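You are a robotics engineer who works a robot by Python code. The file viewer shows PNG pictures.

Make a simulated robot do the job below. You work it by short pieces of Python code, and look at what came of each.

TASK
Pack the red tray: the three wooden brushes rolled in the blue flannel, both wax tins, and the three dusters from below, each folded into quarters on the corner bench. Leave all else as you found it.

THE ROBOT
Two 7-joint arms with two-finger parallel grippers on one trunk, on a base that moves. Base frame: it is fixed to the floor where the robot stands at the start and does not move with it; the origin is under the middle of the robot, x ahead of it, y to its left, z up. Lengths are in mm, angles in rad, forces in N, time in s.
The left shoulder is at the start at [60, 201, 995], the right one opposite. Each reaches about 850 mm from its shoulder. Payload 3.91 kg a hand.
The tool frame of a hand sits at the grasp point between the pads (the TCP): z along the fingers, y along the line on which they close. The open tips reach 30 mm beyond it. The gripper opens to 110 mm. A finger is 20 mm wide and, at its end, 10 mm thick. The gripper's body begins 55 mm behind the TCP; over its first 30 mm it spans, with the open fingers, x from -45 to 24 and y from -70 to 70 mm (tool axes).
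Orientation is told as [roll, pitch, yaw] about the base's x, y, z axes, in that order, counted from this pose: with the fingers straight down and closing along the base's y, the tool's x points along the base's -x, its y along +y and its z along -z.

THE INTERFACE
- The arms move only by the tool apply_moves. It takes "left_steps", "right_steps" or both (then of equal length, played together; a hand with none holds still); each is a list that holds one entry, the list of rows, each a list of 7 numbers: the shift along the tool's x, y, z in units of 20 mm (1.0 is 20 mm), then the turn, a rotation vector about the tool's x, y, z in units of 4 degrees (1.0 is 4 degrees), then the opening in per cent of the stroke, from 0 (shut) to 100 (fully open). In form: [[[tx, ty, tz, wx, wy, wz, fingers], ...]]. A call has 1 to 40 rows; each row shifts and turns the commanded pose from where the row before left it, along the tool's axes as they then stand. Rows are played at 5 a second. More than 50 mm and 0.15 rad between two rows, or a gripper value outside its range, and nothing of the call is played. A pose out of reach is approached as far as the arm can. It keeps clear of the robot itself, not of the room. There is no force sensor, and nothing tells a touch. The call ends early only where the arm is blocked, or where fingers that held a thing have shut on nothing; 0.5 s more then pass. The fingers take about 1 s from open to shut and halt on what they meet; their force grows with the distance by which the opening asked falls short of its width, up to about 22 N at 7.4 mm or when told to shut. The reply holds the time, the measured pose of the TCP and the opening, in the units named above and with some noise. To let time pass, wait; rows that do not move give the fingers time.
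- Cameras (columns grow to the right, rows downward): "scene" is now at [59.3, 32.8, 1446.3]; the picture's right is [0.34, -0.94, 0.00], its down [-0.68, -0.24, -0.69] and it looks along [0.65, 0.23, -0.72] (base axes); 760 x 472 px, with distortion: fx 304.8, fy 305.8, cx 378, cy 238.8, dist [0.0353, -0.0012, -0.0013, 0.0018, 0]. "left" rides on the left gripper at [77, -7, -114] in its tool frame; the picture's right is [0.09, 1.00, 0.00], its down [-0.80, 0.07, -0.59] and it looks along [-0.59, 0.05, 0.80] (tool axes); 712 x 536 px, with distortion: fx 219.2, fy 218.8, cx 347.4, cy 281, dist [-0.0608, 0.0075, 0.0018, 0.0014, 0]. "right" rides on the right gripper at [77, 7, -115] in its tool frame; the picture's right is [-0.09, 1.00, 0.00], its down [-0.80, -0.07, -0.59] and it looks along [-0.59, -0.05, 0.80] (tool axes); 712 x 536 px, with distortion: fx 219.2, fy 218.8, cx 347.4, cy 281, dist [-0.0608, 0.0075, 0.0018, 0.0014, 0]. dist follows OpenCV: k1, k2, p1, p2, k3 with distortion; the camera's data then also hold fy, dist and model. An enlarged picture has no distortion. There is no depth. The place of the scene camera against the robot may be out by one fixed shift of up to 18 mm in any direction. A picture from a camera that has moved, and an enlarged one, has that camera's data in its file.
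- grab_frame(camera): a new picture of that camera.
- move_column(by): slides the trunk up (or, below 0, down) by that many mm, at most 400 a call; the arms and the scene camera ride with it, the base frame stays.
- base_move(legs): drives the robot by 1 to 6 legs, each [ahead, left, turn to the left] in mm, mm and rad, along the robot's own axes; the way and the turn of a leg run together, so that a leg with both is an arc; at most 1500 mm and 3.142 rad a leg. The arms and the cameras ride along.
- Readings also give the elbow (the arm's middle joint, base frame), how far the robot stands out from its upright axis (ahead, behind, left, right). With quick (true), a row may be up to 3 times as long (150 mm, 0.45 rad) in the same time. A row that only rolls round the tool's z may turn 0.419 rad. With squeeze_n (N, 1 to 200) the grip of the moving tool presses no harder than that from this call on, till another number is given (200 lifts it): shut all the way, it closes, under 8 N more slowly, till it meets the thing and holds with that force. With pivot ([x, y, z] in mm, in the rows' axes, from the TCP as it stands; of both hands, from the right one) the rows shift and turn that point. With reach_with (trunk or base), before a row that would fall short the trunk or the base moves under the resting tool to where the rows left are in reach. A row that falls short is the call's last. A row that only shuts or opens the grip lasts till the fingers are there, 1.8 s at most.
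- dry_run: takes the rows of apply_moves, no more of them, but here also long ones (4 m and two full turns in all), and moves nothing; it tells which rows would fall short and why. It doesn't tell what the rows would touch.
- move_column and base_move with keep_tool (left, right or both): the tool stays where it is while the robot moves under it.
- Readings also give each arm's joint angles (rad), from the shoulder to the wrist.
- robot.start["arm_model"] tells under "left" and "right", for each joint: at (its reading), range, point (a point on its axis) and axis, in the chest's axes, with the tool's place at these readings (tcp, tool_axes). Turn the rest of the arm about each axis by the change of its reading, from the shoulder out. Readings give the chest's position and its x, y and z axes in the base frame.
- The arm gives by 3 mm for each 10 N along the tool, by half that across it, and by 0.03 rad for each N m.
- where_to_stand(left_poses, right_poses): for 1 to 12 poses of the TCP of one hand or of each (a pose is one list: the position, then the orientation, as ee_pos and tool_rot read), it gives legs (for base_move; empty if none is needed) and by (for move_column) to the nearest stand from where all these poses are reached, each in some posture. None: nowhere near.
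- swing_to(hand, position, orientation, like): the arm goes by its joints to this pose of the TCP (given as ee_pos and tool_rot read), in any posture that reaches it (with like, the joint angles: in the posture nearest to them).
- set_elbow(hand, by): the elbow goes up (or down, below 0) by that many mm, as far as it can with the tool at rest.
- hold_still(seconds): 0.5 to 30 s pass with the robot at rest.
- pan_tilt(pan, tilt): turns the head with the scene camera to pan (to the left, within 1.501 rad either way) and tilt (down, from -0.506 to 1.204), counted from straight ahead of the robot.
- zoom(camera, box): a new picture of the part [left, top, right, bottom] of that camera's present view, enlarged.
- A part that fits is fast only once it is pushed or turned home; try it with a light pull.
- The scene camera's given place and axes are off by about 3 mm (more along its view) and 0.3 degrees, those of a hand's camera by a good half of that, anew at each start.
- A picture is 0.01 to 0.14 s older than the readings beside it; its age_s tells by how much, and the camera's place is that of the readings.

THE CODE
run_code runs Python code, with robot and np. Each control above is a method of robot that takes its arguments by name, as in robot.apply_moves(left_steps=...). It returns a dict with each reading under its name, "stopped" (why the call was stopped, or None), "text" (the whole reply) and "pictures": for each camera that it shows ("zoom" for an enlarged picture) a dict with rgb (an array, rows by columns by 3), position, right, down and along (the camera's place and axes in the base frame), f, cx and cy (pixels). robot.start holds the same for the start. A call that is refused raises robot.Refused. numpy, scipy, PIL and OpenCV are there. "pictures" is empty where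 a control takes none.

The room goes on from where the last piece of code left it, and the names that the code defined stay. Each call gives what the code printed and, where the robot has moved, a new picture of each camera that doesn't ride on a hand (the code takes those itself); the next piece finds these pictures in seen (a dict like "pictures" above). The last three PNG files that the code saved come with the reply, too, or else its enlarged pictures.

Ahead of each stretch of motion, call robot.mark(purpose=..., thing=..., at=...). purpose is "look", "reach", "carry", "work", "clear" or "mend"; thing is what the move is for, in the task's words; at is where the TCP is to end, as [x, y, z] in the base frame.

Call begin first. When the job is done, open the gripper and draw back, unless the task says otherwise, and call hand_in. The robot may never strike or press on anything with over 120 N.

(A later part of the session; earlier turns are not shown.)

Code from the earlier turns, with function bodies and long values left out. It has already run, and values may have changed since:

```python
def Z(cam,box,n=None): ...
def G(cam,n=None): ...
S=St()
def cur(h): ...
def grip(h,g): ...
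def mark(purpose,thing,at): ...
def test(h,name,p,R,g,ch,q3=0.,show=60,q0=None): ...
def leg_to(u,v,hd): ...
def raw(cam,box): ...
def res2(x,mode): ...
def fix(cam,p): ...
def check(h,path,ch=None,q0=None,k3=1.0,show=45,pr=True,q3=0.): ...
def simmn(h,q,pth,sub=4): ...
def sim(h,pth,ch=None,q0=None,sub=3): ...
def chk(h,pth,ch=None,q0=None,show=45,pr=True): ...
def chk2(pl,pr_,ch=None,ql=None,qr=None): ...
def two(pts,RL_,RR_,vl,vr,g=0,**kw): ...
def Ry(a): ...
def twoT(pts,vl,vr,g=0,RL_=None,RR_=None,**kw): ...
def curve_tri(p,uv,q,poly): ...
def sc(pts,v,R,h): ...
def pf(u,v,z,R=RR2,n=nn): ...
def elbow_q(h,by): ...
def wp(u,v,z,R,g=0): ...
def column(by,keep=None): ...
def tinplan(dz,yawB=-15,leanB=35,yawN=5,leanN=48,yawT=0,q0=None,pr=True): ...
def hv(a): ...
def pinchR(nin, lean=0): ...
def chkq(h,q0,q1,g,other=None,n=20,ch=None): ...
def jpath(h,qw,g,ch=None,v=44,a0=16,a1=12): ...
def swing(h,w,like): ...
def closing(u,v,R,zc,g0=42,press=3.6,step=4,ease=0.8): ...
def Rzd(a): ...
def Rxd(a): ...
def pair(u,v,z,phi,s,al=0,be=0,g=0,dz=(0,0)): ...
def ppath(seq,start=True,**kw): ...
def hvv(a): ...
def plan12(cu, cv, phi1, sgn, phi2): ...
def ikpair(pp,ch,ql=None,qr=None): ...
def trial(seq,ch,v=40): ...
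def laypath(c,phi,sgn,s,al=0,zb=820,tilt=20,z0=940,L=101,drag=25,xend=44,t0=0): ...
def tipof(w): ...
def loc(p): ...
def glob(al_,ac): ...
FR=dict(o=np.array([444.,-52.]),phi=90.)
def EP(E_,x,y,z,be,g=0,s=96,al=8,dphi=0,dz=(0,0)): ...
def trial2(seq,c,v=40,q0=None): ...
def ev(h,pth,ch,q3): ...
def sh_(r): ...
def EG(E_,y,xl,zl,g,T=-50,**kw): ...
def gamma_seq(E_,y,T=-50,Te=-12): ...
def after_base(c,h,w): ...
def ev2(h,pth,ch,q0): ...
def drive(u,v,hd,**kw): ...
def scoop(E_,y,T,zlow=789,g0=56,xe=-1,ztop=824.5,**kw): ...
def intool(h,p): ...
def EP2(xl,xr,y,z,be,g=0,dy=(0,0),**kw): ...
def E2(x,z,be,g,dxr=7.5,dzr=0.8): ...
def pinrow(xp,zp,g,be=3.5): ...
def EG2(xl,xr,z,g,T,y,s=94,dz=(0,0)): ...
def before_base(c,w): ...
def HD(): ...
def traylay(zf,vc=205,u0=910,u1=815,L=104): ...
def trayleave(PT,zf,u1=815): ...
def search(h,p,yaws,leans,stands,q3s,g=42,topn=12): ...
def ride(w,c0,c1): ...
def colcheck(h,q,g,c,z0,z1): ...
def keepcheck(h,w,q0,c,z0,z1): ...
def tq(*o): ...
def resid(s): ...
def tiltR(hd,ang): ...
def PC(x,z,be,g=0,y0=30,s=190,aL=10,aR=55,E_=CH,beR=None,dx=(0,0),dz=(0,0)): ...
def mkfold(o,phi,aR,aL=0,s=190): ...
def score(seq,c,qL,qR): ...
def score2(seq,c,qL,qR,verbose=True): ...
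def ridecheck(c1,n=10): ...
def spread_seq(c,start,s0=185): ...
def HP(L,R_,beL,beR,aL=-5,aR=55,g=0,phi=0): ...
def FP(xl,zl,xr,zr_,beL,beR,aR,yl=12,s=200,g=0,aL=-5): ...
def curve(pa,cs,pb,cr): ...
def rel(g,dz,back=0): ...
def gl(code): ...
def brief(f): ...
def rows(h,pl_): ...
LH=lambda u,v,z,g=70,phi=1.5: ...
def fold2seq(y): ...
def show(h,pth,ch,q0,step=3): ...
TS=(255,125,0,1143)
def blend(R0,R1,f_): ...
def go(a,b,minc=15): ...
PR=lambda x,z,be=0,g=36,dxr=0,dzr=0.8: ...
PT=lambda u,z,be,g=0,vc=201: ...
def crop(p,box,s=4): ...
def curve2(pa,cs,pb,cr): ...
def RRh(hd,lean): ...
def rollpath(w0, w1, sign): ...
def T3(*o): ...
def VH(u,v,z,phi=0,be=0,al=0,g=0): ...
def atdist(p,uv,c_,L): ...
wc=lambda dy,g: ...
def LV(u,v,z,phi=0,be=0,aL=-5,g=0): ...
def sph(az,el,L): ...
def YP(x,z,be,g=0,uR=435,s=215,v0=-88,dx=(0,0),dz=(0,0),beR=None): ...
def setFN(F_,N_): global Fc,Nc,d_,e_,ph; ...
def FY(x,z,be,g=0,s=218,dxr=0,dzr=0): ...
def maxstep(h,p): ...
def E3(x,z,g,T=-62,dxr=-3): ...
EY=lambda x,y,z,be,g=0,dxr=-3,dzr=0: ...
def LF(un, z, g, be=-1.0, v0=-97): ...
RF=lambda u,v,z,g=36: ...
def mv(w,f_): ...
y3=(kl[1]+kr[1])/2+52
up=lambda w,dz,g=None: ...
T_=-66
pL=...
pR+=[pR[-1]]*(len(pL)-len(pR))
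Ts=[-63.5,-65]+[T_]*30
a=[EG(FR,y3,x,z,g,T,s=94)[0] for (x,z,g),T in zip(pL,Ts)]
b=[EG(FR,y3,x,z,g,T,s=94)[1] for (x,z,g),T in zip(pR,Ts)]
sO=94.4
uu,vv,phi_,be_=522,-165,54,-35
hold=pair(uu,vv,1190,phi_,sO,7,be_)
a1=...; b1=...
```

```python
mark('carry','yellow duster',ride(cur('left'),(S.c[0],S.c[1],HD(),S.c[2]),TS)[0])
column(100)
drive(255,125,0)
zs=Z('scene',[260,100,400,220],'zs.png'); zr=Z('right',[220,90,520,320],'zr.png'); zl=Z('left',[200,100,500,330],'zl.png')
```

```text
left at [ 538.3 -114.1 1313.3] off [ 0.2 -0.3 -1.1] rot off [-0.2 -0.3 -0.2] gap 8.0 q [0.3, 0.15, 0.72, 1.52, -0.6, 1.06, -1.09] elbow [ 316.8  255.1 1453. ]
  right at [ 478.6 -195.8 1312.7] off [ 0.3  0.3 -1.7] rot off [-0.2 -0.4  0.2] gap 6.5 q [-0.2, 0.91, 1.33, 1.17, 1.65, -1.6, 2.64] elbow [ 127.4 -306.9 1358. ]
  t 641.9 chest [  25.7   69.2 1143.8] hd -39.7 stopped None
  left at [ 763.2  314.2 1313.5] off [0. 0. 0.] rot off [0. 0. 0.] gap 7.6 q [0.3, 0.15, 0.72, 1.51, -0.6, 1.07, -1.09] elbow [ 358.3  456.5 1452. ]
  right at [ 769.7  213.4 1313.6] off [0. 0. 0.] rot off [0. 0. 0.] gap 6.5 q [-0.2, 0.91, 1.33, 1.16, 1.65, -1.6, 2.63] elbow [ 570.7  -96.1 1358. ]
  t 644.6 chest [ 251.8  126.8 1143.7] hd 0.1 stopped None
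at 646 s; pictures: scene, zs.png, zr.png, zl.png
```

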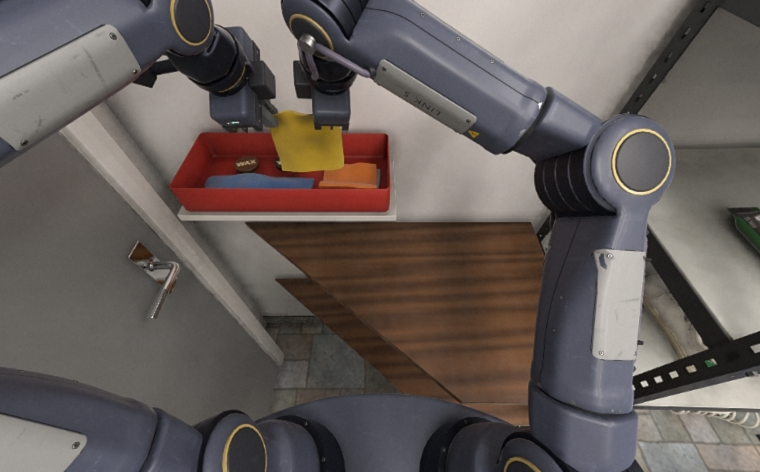

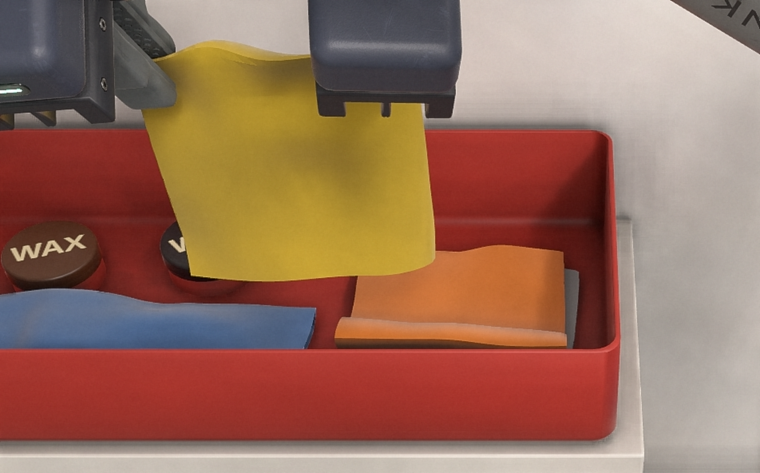

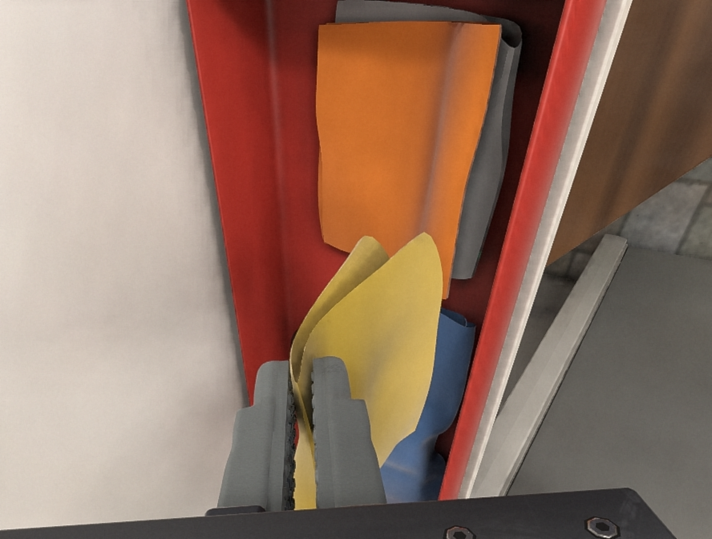

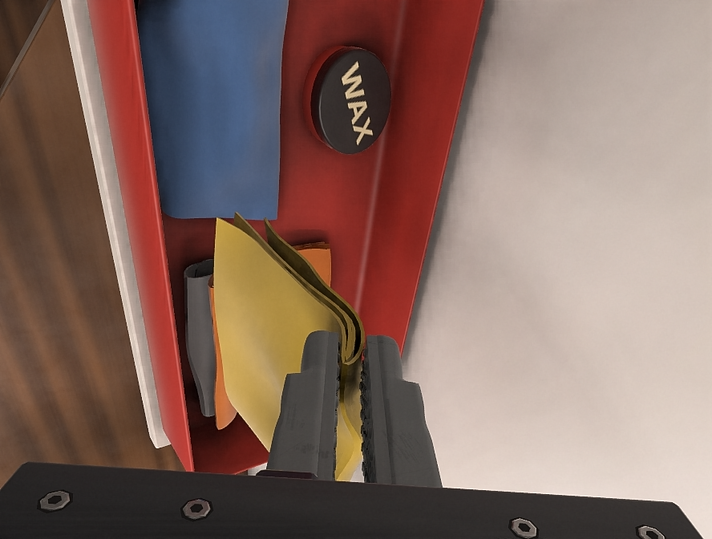

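```python
print([np.round(tipof(cur(h)),1) for h in ('left','right')])
print('low L',tq((zs,(190,275)),(zl,(216,218))),'low R',tq((zs,(436,260)),(zr,(425,232))))
print('orange far R',tq((zs,(564,252)),(zr,(318,25))),'crease R',tq((zs,(566,344)),(zr,(502,25))))
PT=lambda u,z,be,g=0,vc=201: pair(u,vc,z,90,sO-0.5,7,be,g)
seq=[PT(865,1290,-35,vc=210),PT(905,1268,-37),PT(915,1235,-39),PT(931,1204,-41),PT(931,1192,-41),PT(908,1181,-37),PT(878,1158,-30),PT(850,1136,-23),PT(836,1126,-19)]
a,b=ppath(seq,v=24,rnd=12,a1=7)
for x in a: print(np.round(tipof(x)))
print(chk2(a,b))
```

```text
[array([ 780.4,  311.7, 1289. ]), array([ 786.6,  218.3, 1289.3])]
low L [ 776.6  321.8 1183.7] [0.5 0.5] low R [ 790.5  203.6 1183.3] [0.5 0.5]
orange far R [ 904.1  141.7 1096.4] [0.3 0.3] crease R [ 792.4  138.9 1125.8] [0.2 0.2]
[ 795.  302. 1289.]
[ 814.  290. 1289.]
[ 833.  278. 1290.]
[ 852.  265. 1290.]
[ 872.  256. 1286.]
[ 891.  251. 1275.]
[ 907.  248. 1261.]
[ 914.  248. 1240.]
[ 923.  248. 1219.]
[ 931.  248. 1199.]
[ 915.  248. 1184.]
[ 896.  248. 1172.]
[ 879.  248. 1159.]
[ 863.  248. 1146.]
[ 849.  248. 1135.]
[ 840.  248. 1129.]
[ 836.  248. 1126.]
left n 17 err 0 q [0.16, 0.62, 0.65, 1.41, -0.78, 1.08, -0.96] margin 0.84(j6) minq6 0.85 dq 0.08 elbow [ 504.8  450.3 1391.3] 
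    [('fing/wall', 16, 9), ('body/wall', 27, 9), ('body/trayF', 34, 16), ('fing/shelf', 39, 16), ('fing/trayF', 40, 16), ('fing/trayB', 41, 10)]
right n 17 err 0 q [0.05, 1.11, 1.27, 1.22, 1.71, -1.51, 2.6] margin 0.40(j7) minq6 1.30 dq 0.07 elbow [ 612.7 -141.6 1280.6] 
    [('fing/wall', 16, 9), ('fing/trayR', 23, 15), ('body/wall', 27, 9), ('body/trayF', 34, 16), ('body/trayR', 34, 16), ('fing/shelf', 39, 16), ('fing/trayF', 40, 16), ('fing/trayB', 41, 10)]
   pair (26, 'body', 'body', 0)
(26, np.float64(0.03275140214036132))
at 646 s; pictures: none, as the robot has not moved
```

```python
PT=lambda u,z,be,g=0,vc=203: pair(u,vc,z,90,sO-0.5,7,be,g)
seq=[PT(862,1290,-35,vc=211),PT(899,1268,-37),PT(908,1238,-39),PT(927,1205,-41),PT(928,1192,-41),PT(906,1181,-37),PT(877,1158,-30),PT(850,1136,-23),PT(835,1126,-19)]
a,b=ppath(seq,v=24,rnd=12,a1=7)
mark('carry','yellow duster',a[-1][0])
go(a,b,12)
zs=Z('scene',[280,110,400,220],'zs.png'); zr=Z('right',[200,120,520,340],'zr.png'); zl=Z('left',[190,120,510,340],'zl.png')
```

```text
left n 16 err 0 q [0.16, 0.62, 0.65, 1.41, -0.77, 1.08, -0.97] margin 0.84(j6) minq6 0.85 dq 0.08 elbow [ 503.4  451.4 1391.9] 
    [('fing/wall', 21, 8), ('body/wall', 31, 8), ('body/trayF', 34, 14), ('fing/shelf', 39, 15), ('fing/trayF', 39, 15), ('fing/trayB', 41, 9)]
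right n 16 err 0 q [0.05, 1.11, 1.27, 1.22, 1.71, -1.51, 2.6] margin 0.40(j7) minq6 1.31 dq 0.06 elbow [ 612.9 -140.3 1280.6] 
    [('fing/wall', 20, 8), ('fing/trayR', 25, 14), ('body/wall', 31, 8), ('body/trayF', 34, 14), ('body/trayR', 35, 14), ('fing/shelf', 39, 15), ('fing/trayF', 39, 15), ('fing/trayB', 42, 9)]
   pair (26, 'body', 'body', 0)
16 every row is in reach
  left at [ 825.4  253.4 1154.3] off [ 0.1 -0.2  0.1] rot off [0.  0.2 0.1] gap 7.6 q [0.16, 0.61, 0.65, 1.42, -0.77, 1.09, -0.96] elbow [ 501.2  450.9 1393. ]
  right at [ 825.3  151.8 1154.2] off [ 0.  -0.5  0. ] rot off [ 0.1  0.1 -0.1] gap 6.1 q [0.05, 1.1, 1.26, 1.23, 1.73, -1.51, 2.61] elbow [ 609.8 -142.3 1284. ]
  t 649.2 chest [ 252.5  126.3 1143.5] hd 0.1 stopped None
at 649 s; pictures: scene, zs.png, zr.png, zl.png
```

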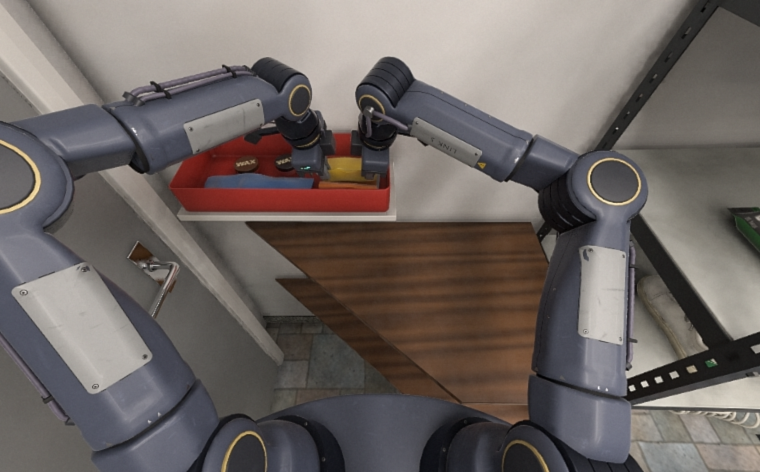

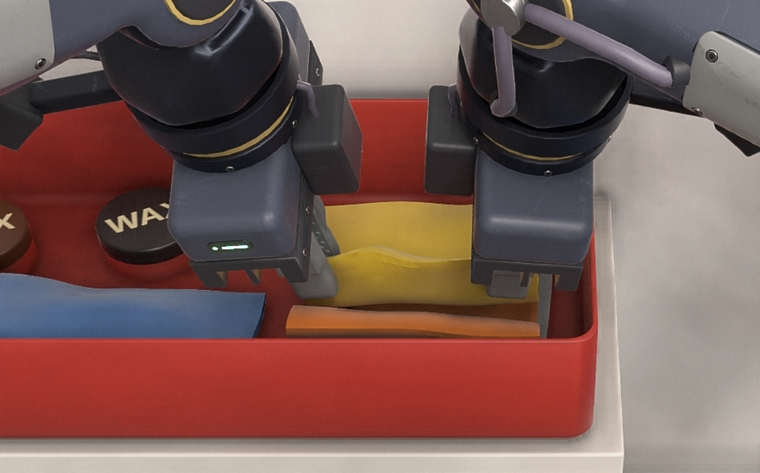

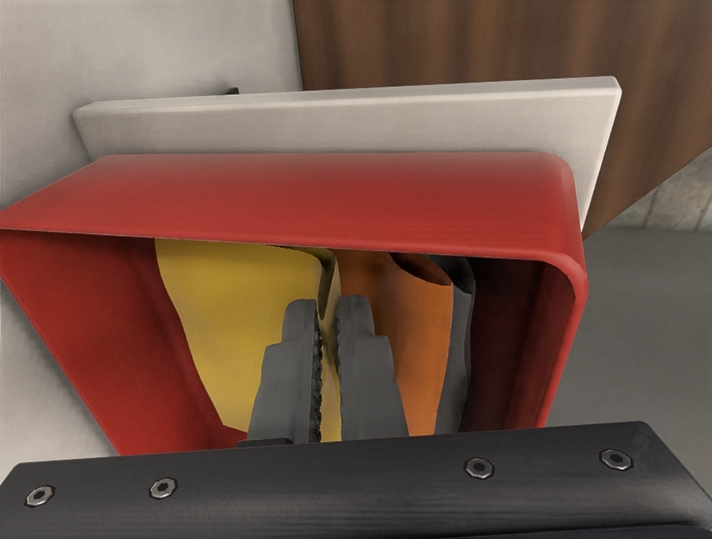

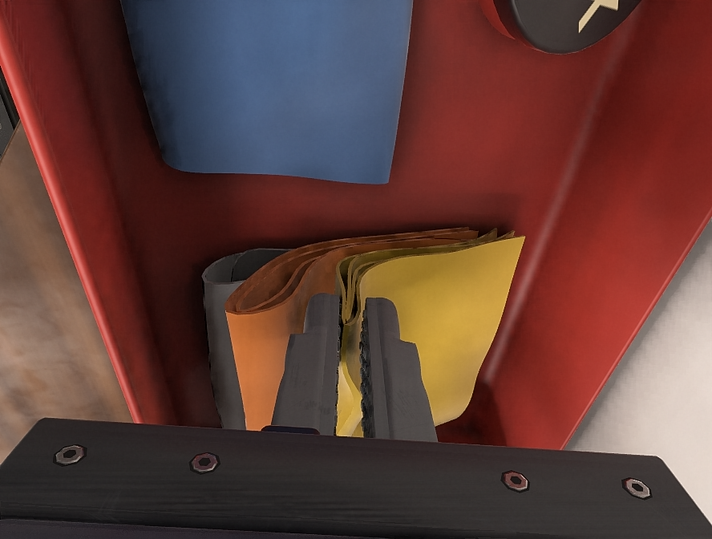

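```python
rr_=[PT(833,1127,-20,14),PT(832,1131,-20,21),PT(830,1137,-20,26),PT(827,1147,-20,29)]
a,b=ppath([rr_[-1],PT(817,1185,-21,32),PT(785,1226,-24,36)],start=False,v=26,rnd=20,a0=14)
a=[x[0] for x in rr_]+a; b=[x[1] for x in rr_]+b
mark('clear','yellow duster',a[-1][0])
go(a,b,12)
zs=Z('scene',[280,110,400,220],'zs.png'); zr=Z('right',[200,120,480,330],'zr.png'); zl=Z('left',[220,120,500,330],'zl.png')
```

```text
left n 9 err 0 q [0.17, 0.37, 0.73, 1.47, -0.68, 1.18, -0.97] margin 0.83(j6) minq6 1.06 dq 0.06 elbow [ 432.1  453.8 1432.6] 
    [('fing/trayF', 26, 3), ('body/trayF', 35, 0), ('fing/shelf', 37, 0)]
right n 9 err 0 q [-0.0, 0.92, 1.35, 1.28, 1.79, -1.62, 2.67] margin 0.33(j7) minq6 1.50 dq 0.04 elbow [ 580.1 -145.9 1336.3] 
    [('fing/trayR', 25, 2), ('fing/trayF', 26, 3), ('body/trayF', 35, 0), ('body/trayR', 35, 0), ('fing/shelf', 37, 0)]
   pair (26, 'body', 'body', 0)
9 every row is in reach
  left at [ 772.5  252.6 1253.2] off [-0.4 -1.  -0. ] rot off [-0.2 -0.   0. ] gap 35.7 q [0.15, 0.37, 0.72, 1.47, -0.67, 1.17, -0.97] elbow [ 428.8  452.5 1434. ]
  right at [ 772.9  151.7 1253.3] off [-0.  -0.7  0.1] rot off [ 0.1  0.  -0.1] gap 35.0 q [0.0, 0.92, 1.36, 1.28, 1.79, -1.62, 2.67] elbow [ 578.4 -147.4 1336. ]
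  t 651.5 chest [ 251.8  126.3 1143.7] hd 0.1 stopped None
at 651 s; pictures: scene, zs.png, zr.png, zl.png
```

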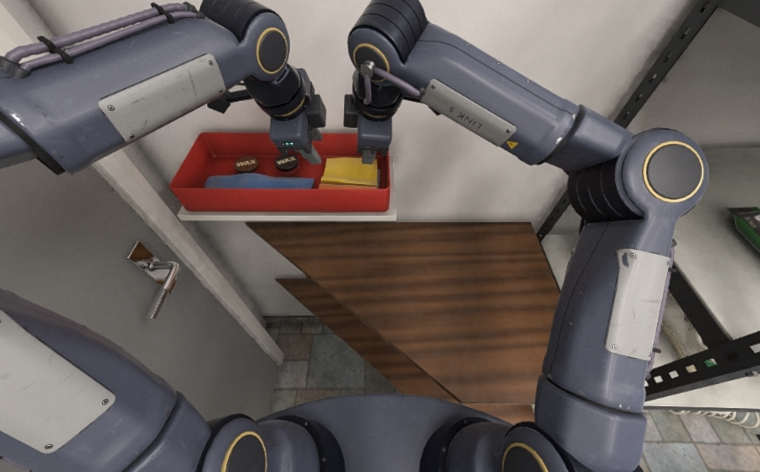

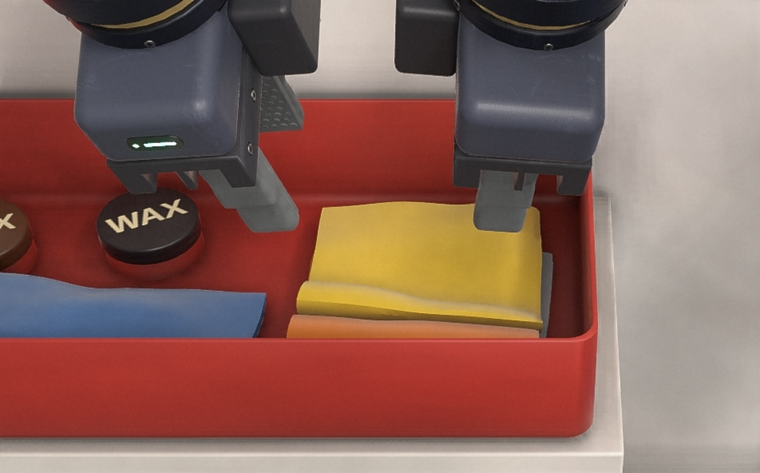

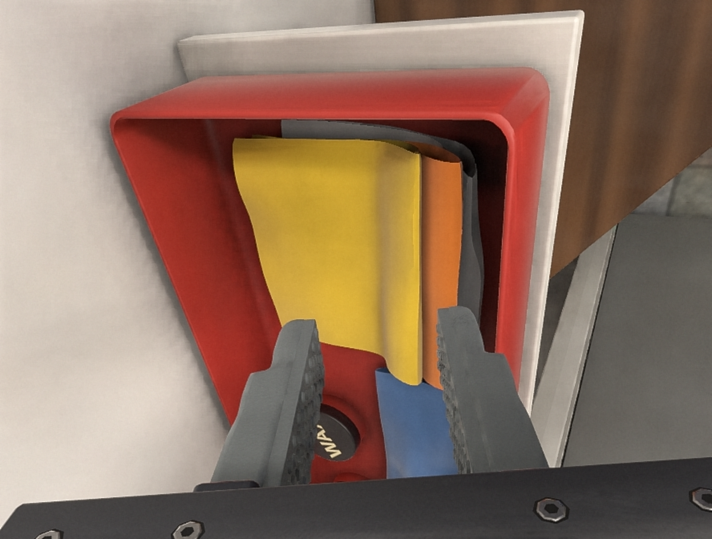

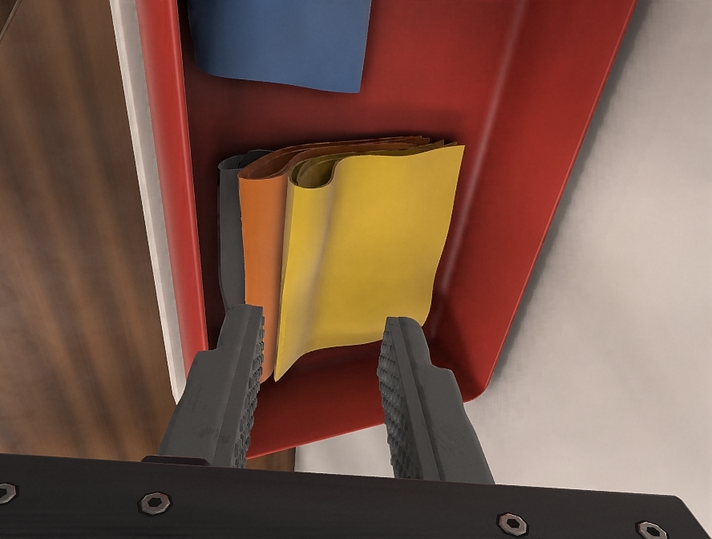

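```python
print('crease L',tq((zs,(297,300)),(zl,(289,180))),'loop top L',tq((zs,(305,282)),(zl,(322,189))))
print('crease R',tq((zs,(542,324)),(zr,(420,153)),(zl,(275,380))))
print('far L',tq((zs,(322,208)),(zl,(465,145))),'far R',tq((zs,(538,209)),(zr,(233,139))))
zt=Z('scene',[160,115,410,235],'zt.png'); zl2=Z('left',[170,0,520,300],'zl2.png'); zl3=Z('left',[295,160,420,210],'zl3.png')
```

```text
crease L [ 809.7  259.5 1128.7] [1.5 1.5] loop top L [ 824.1  256.1 1129.3] [0.1 0.1]
crease R [ 810.   137.4 1114.9] [0.3 0.4 0.1]
far L [ 920.1  261.9 1099.6] [0.2 0.2] far R [ 924.1  140.5 1096.1] [0.5 0.5]
at 651 s; pictures: zt.png, zl2.png, zl3.png
```

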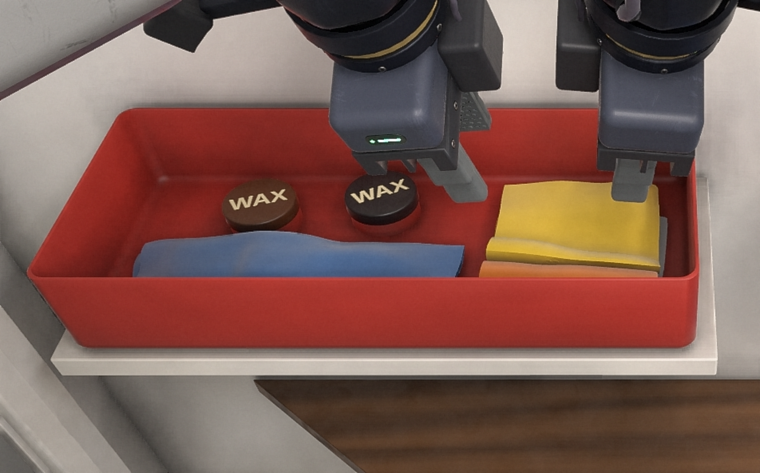

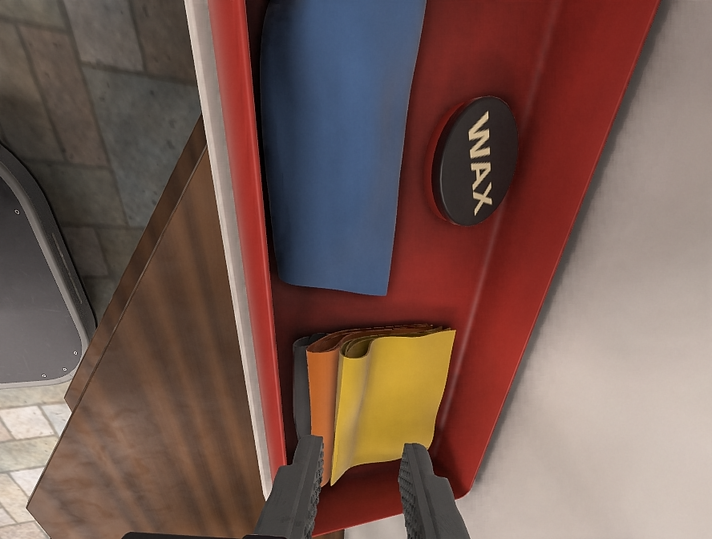

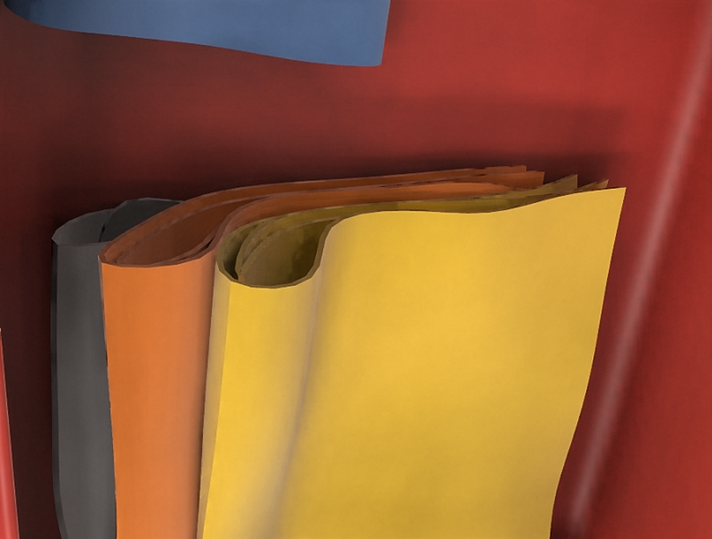

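```python
a,b=ppath([pair(665,200,1232,90,150,7,-26,80)],v=34)
mark('clear','red tray',a[-1][0])
go(a,b,20)
zt=Z('scene',[160,115,410,235],'zt.png'); pl=G('left','l.png')
```

```text
left n 6 err 0 q [0.32, -0.1, 0.72, 1.85, -0.34, 1.04, -1.15] margin 0.80(j4) minq6 1.04 dq 0.11 elbow [ 279.4  432.2 1463.6] 
    []
right n 6 err 0 q [0.2, 0.72, 1.57, 1.71, 1.95, -1.62, 2.94] margin 0.06(j7) minq6 1.62 dq 0.11 elbow [ 529.2 -204.8 1367.2] 
    []
   pair (33, 'body', 'body', 0)
6 every row is in reach
  left at [ 650.9  278.4 1259.2] off [-1.  -0.3  0.4] rot off [-0.   0.2  0.1] gap 80.2 q [0.31, -0.1, 0.71, 1.85, -0.34, 1.04, -1.14] elbow [ 277.4  433.5 1463. ]
  right at [ 651.2  121.  1258.8] off [-0.7 -0.3  0. ] rot off [ 0.2  0.1 -0.1] gap 79.8 q [0.21, 0.69, 1.56, 1.72, 1.97, -1.6, 2.93] elbow [ 521. -207. 1372.]
  t 653.8 chest [ 251.   126.2 1143.4] hd 0.1 stopped None
at 654 s; pictures: scene, zt.png, l.png
```

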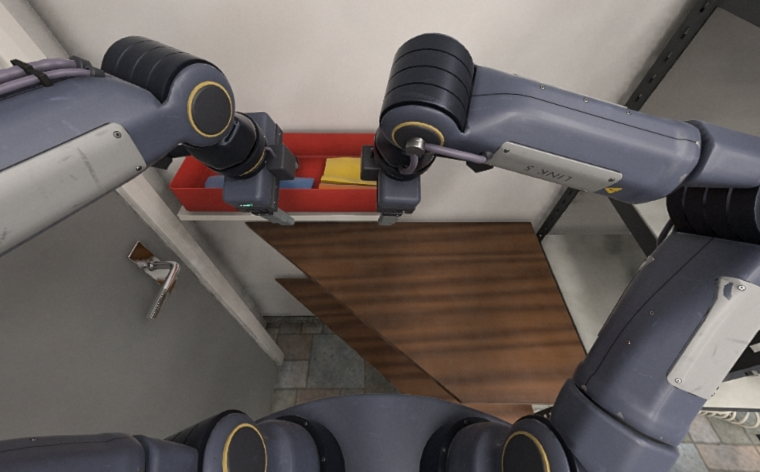

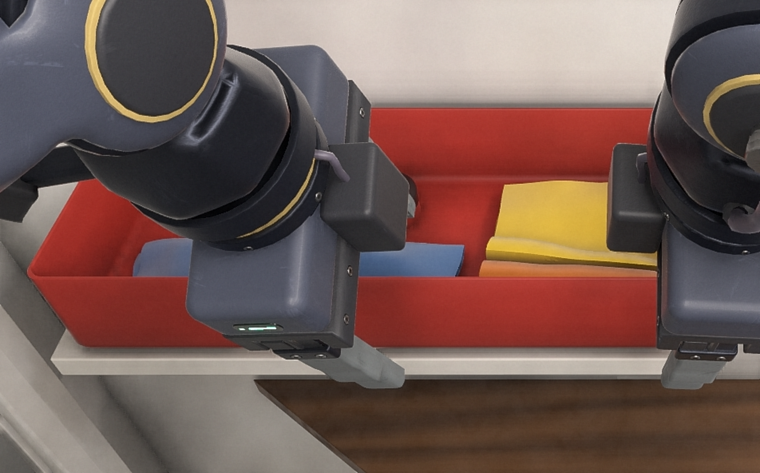

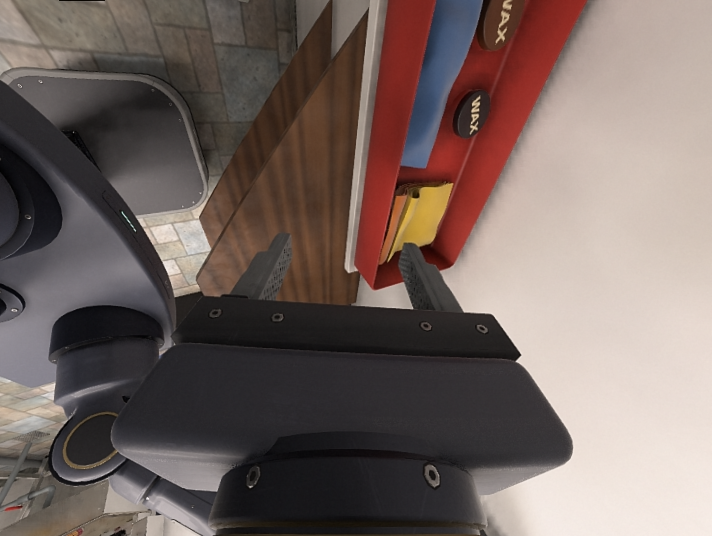

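Request:
hand_in()

```text
Handed in.
```

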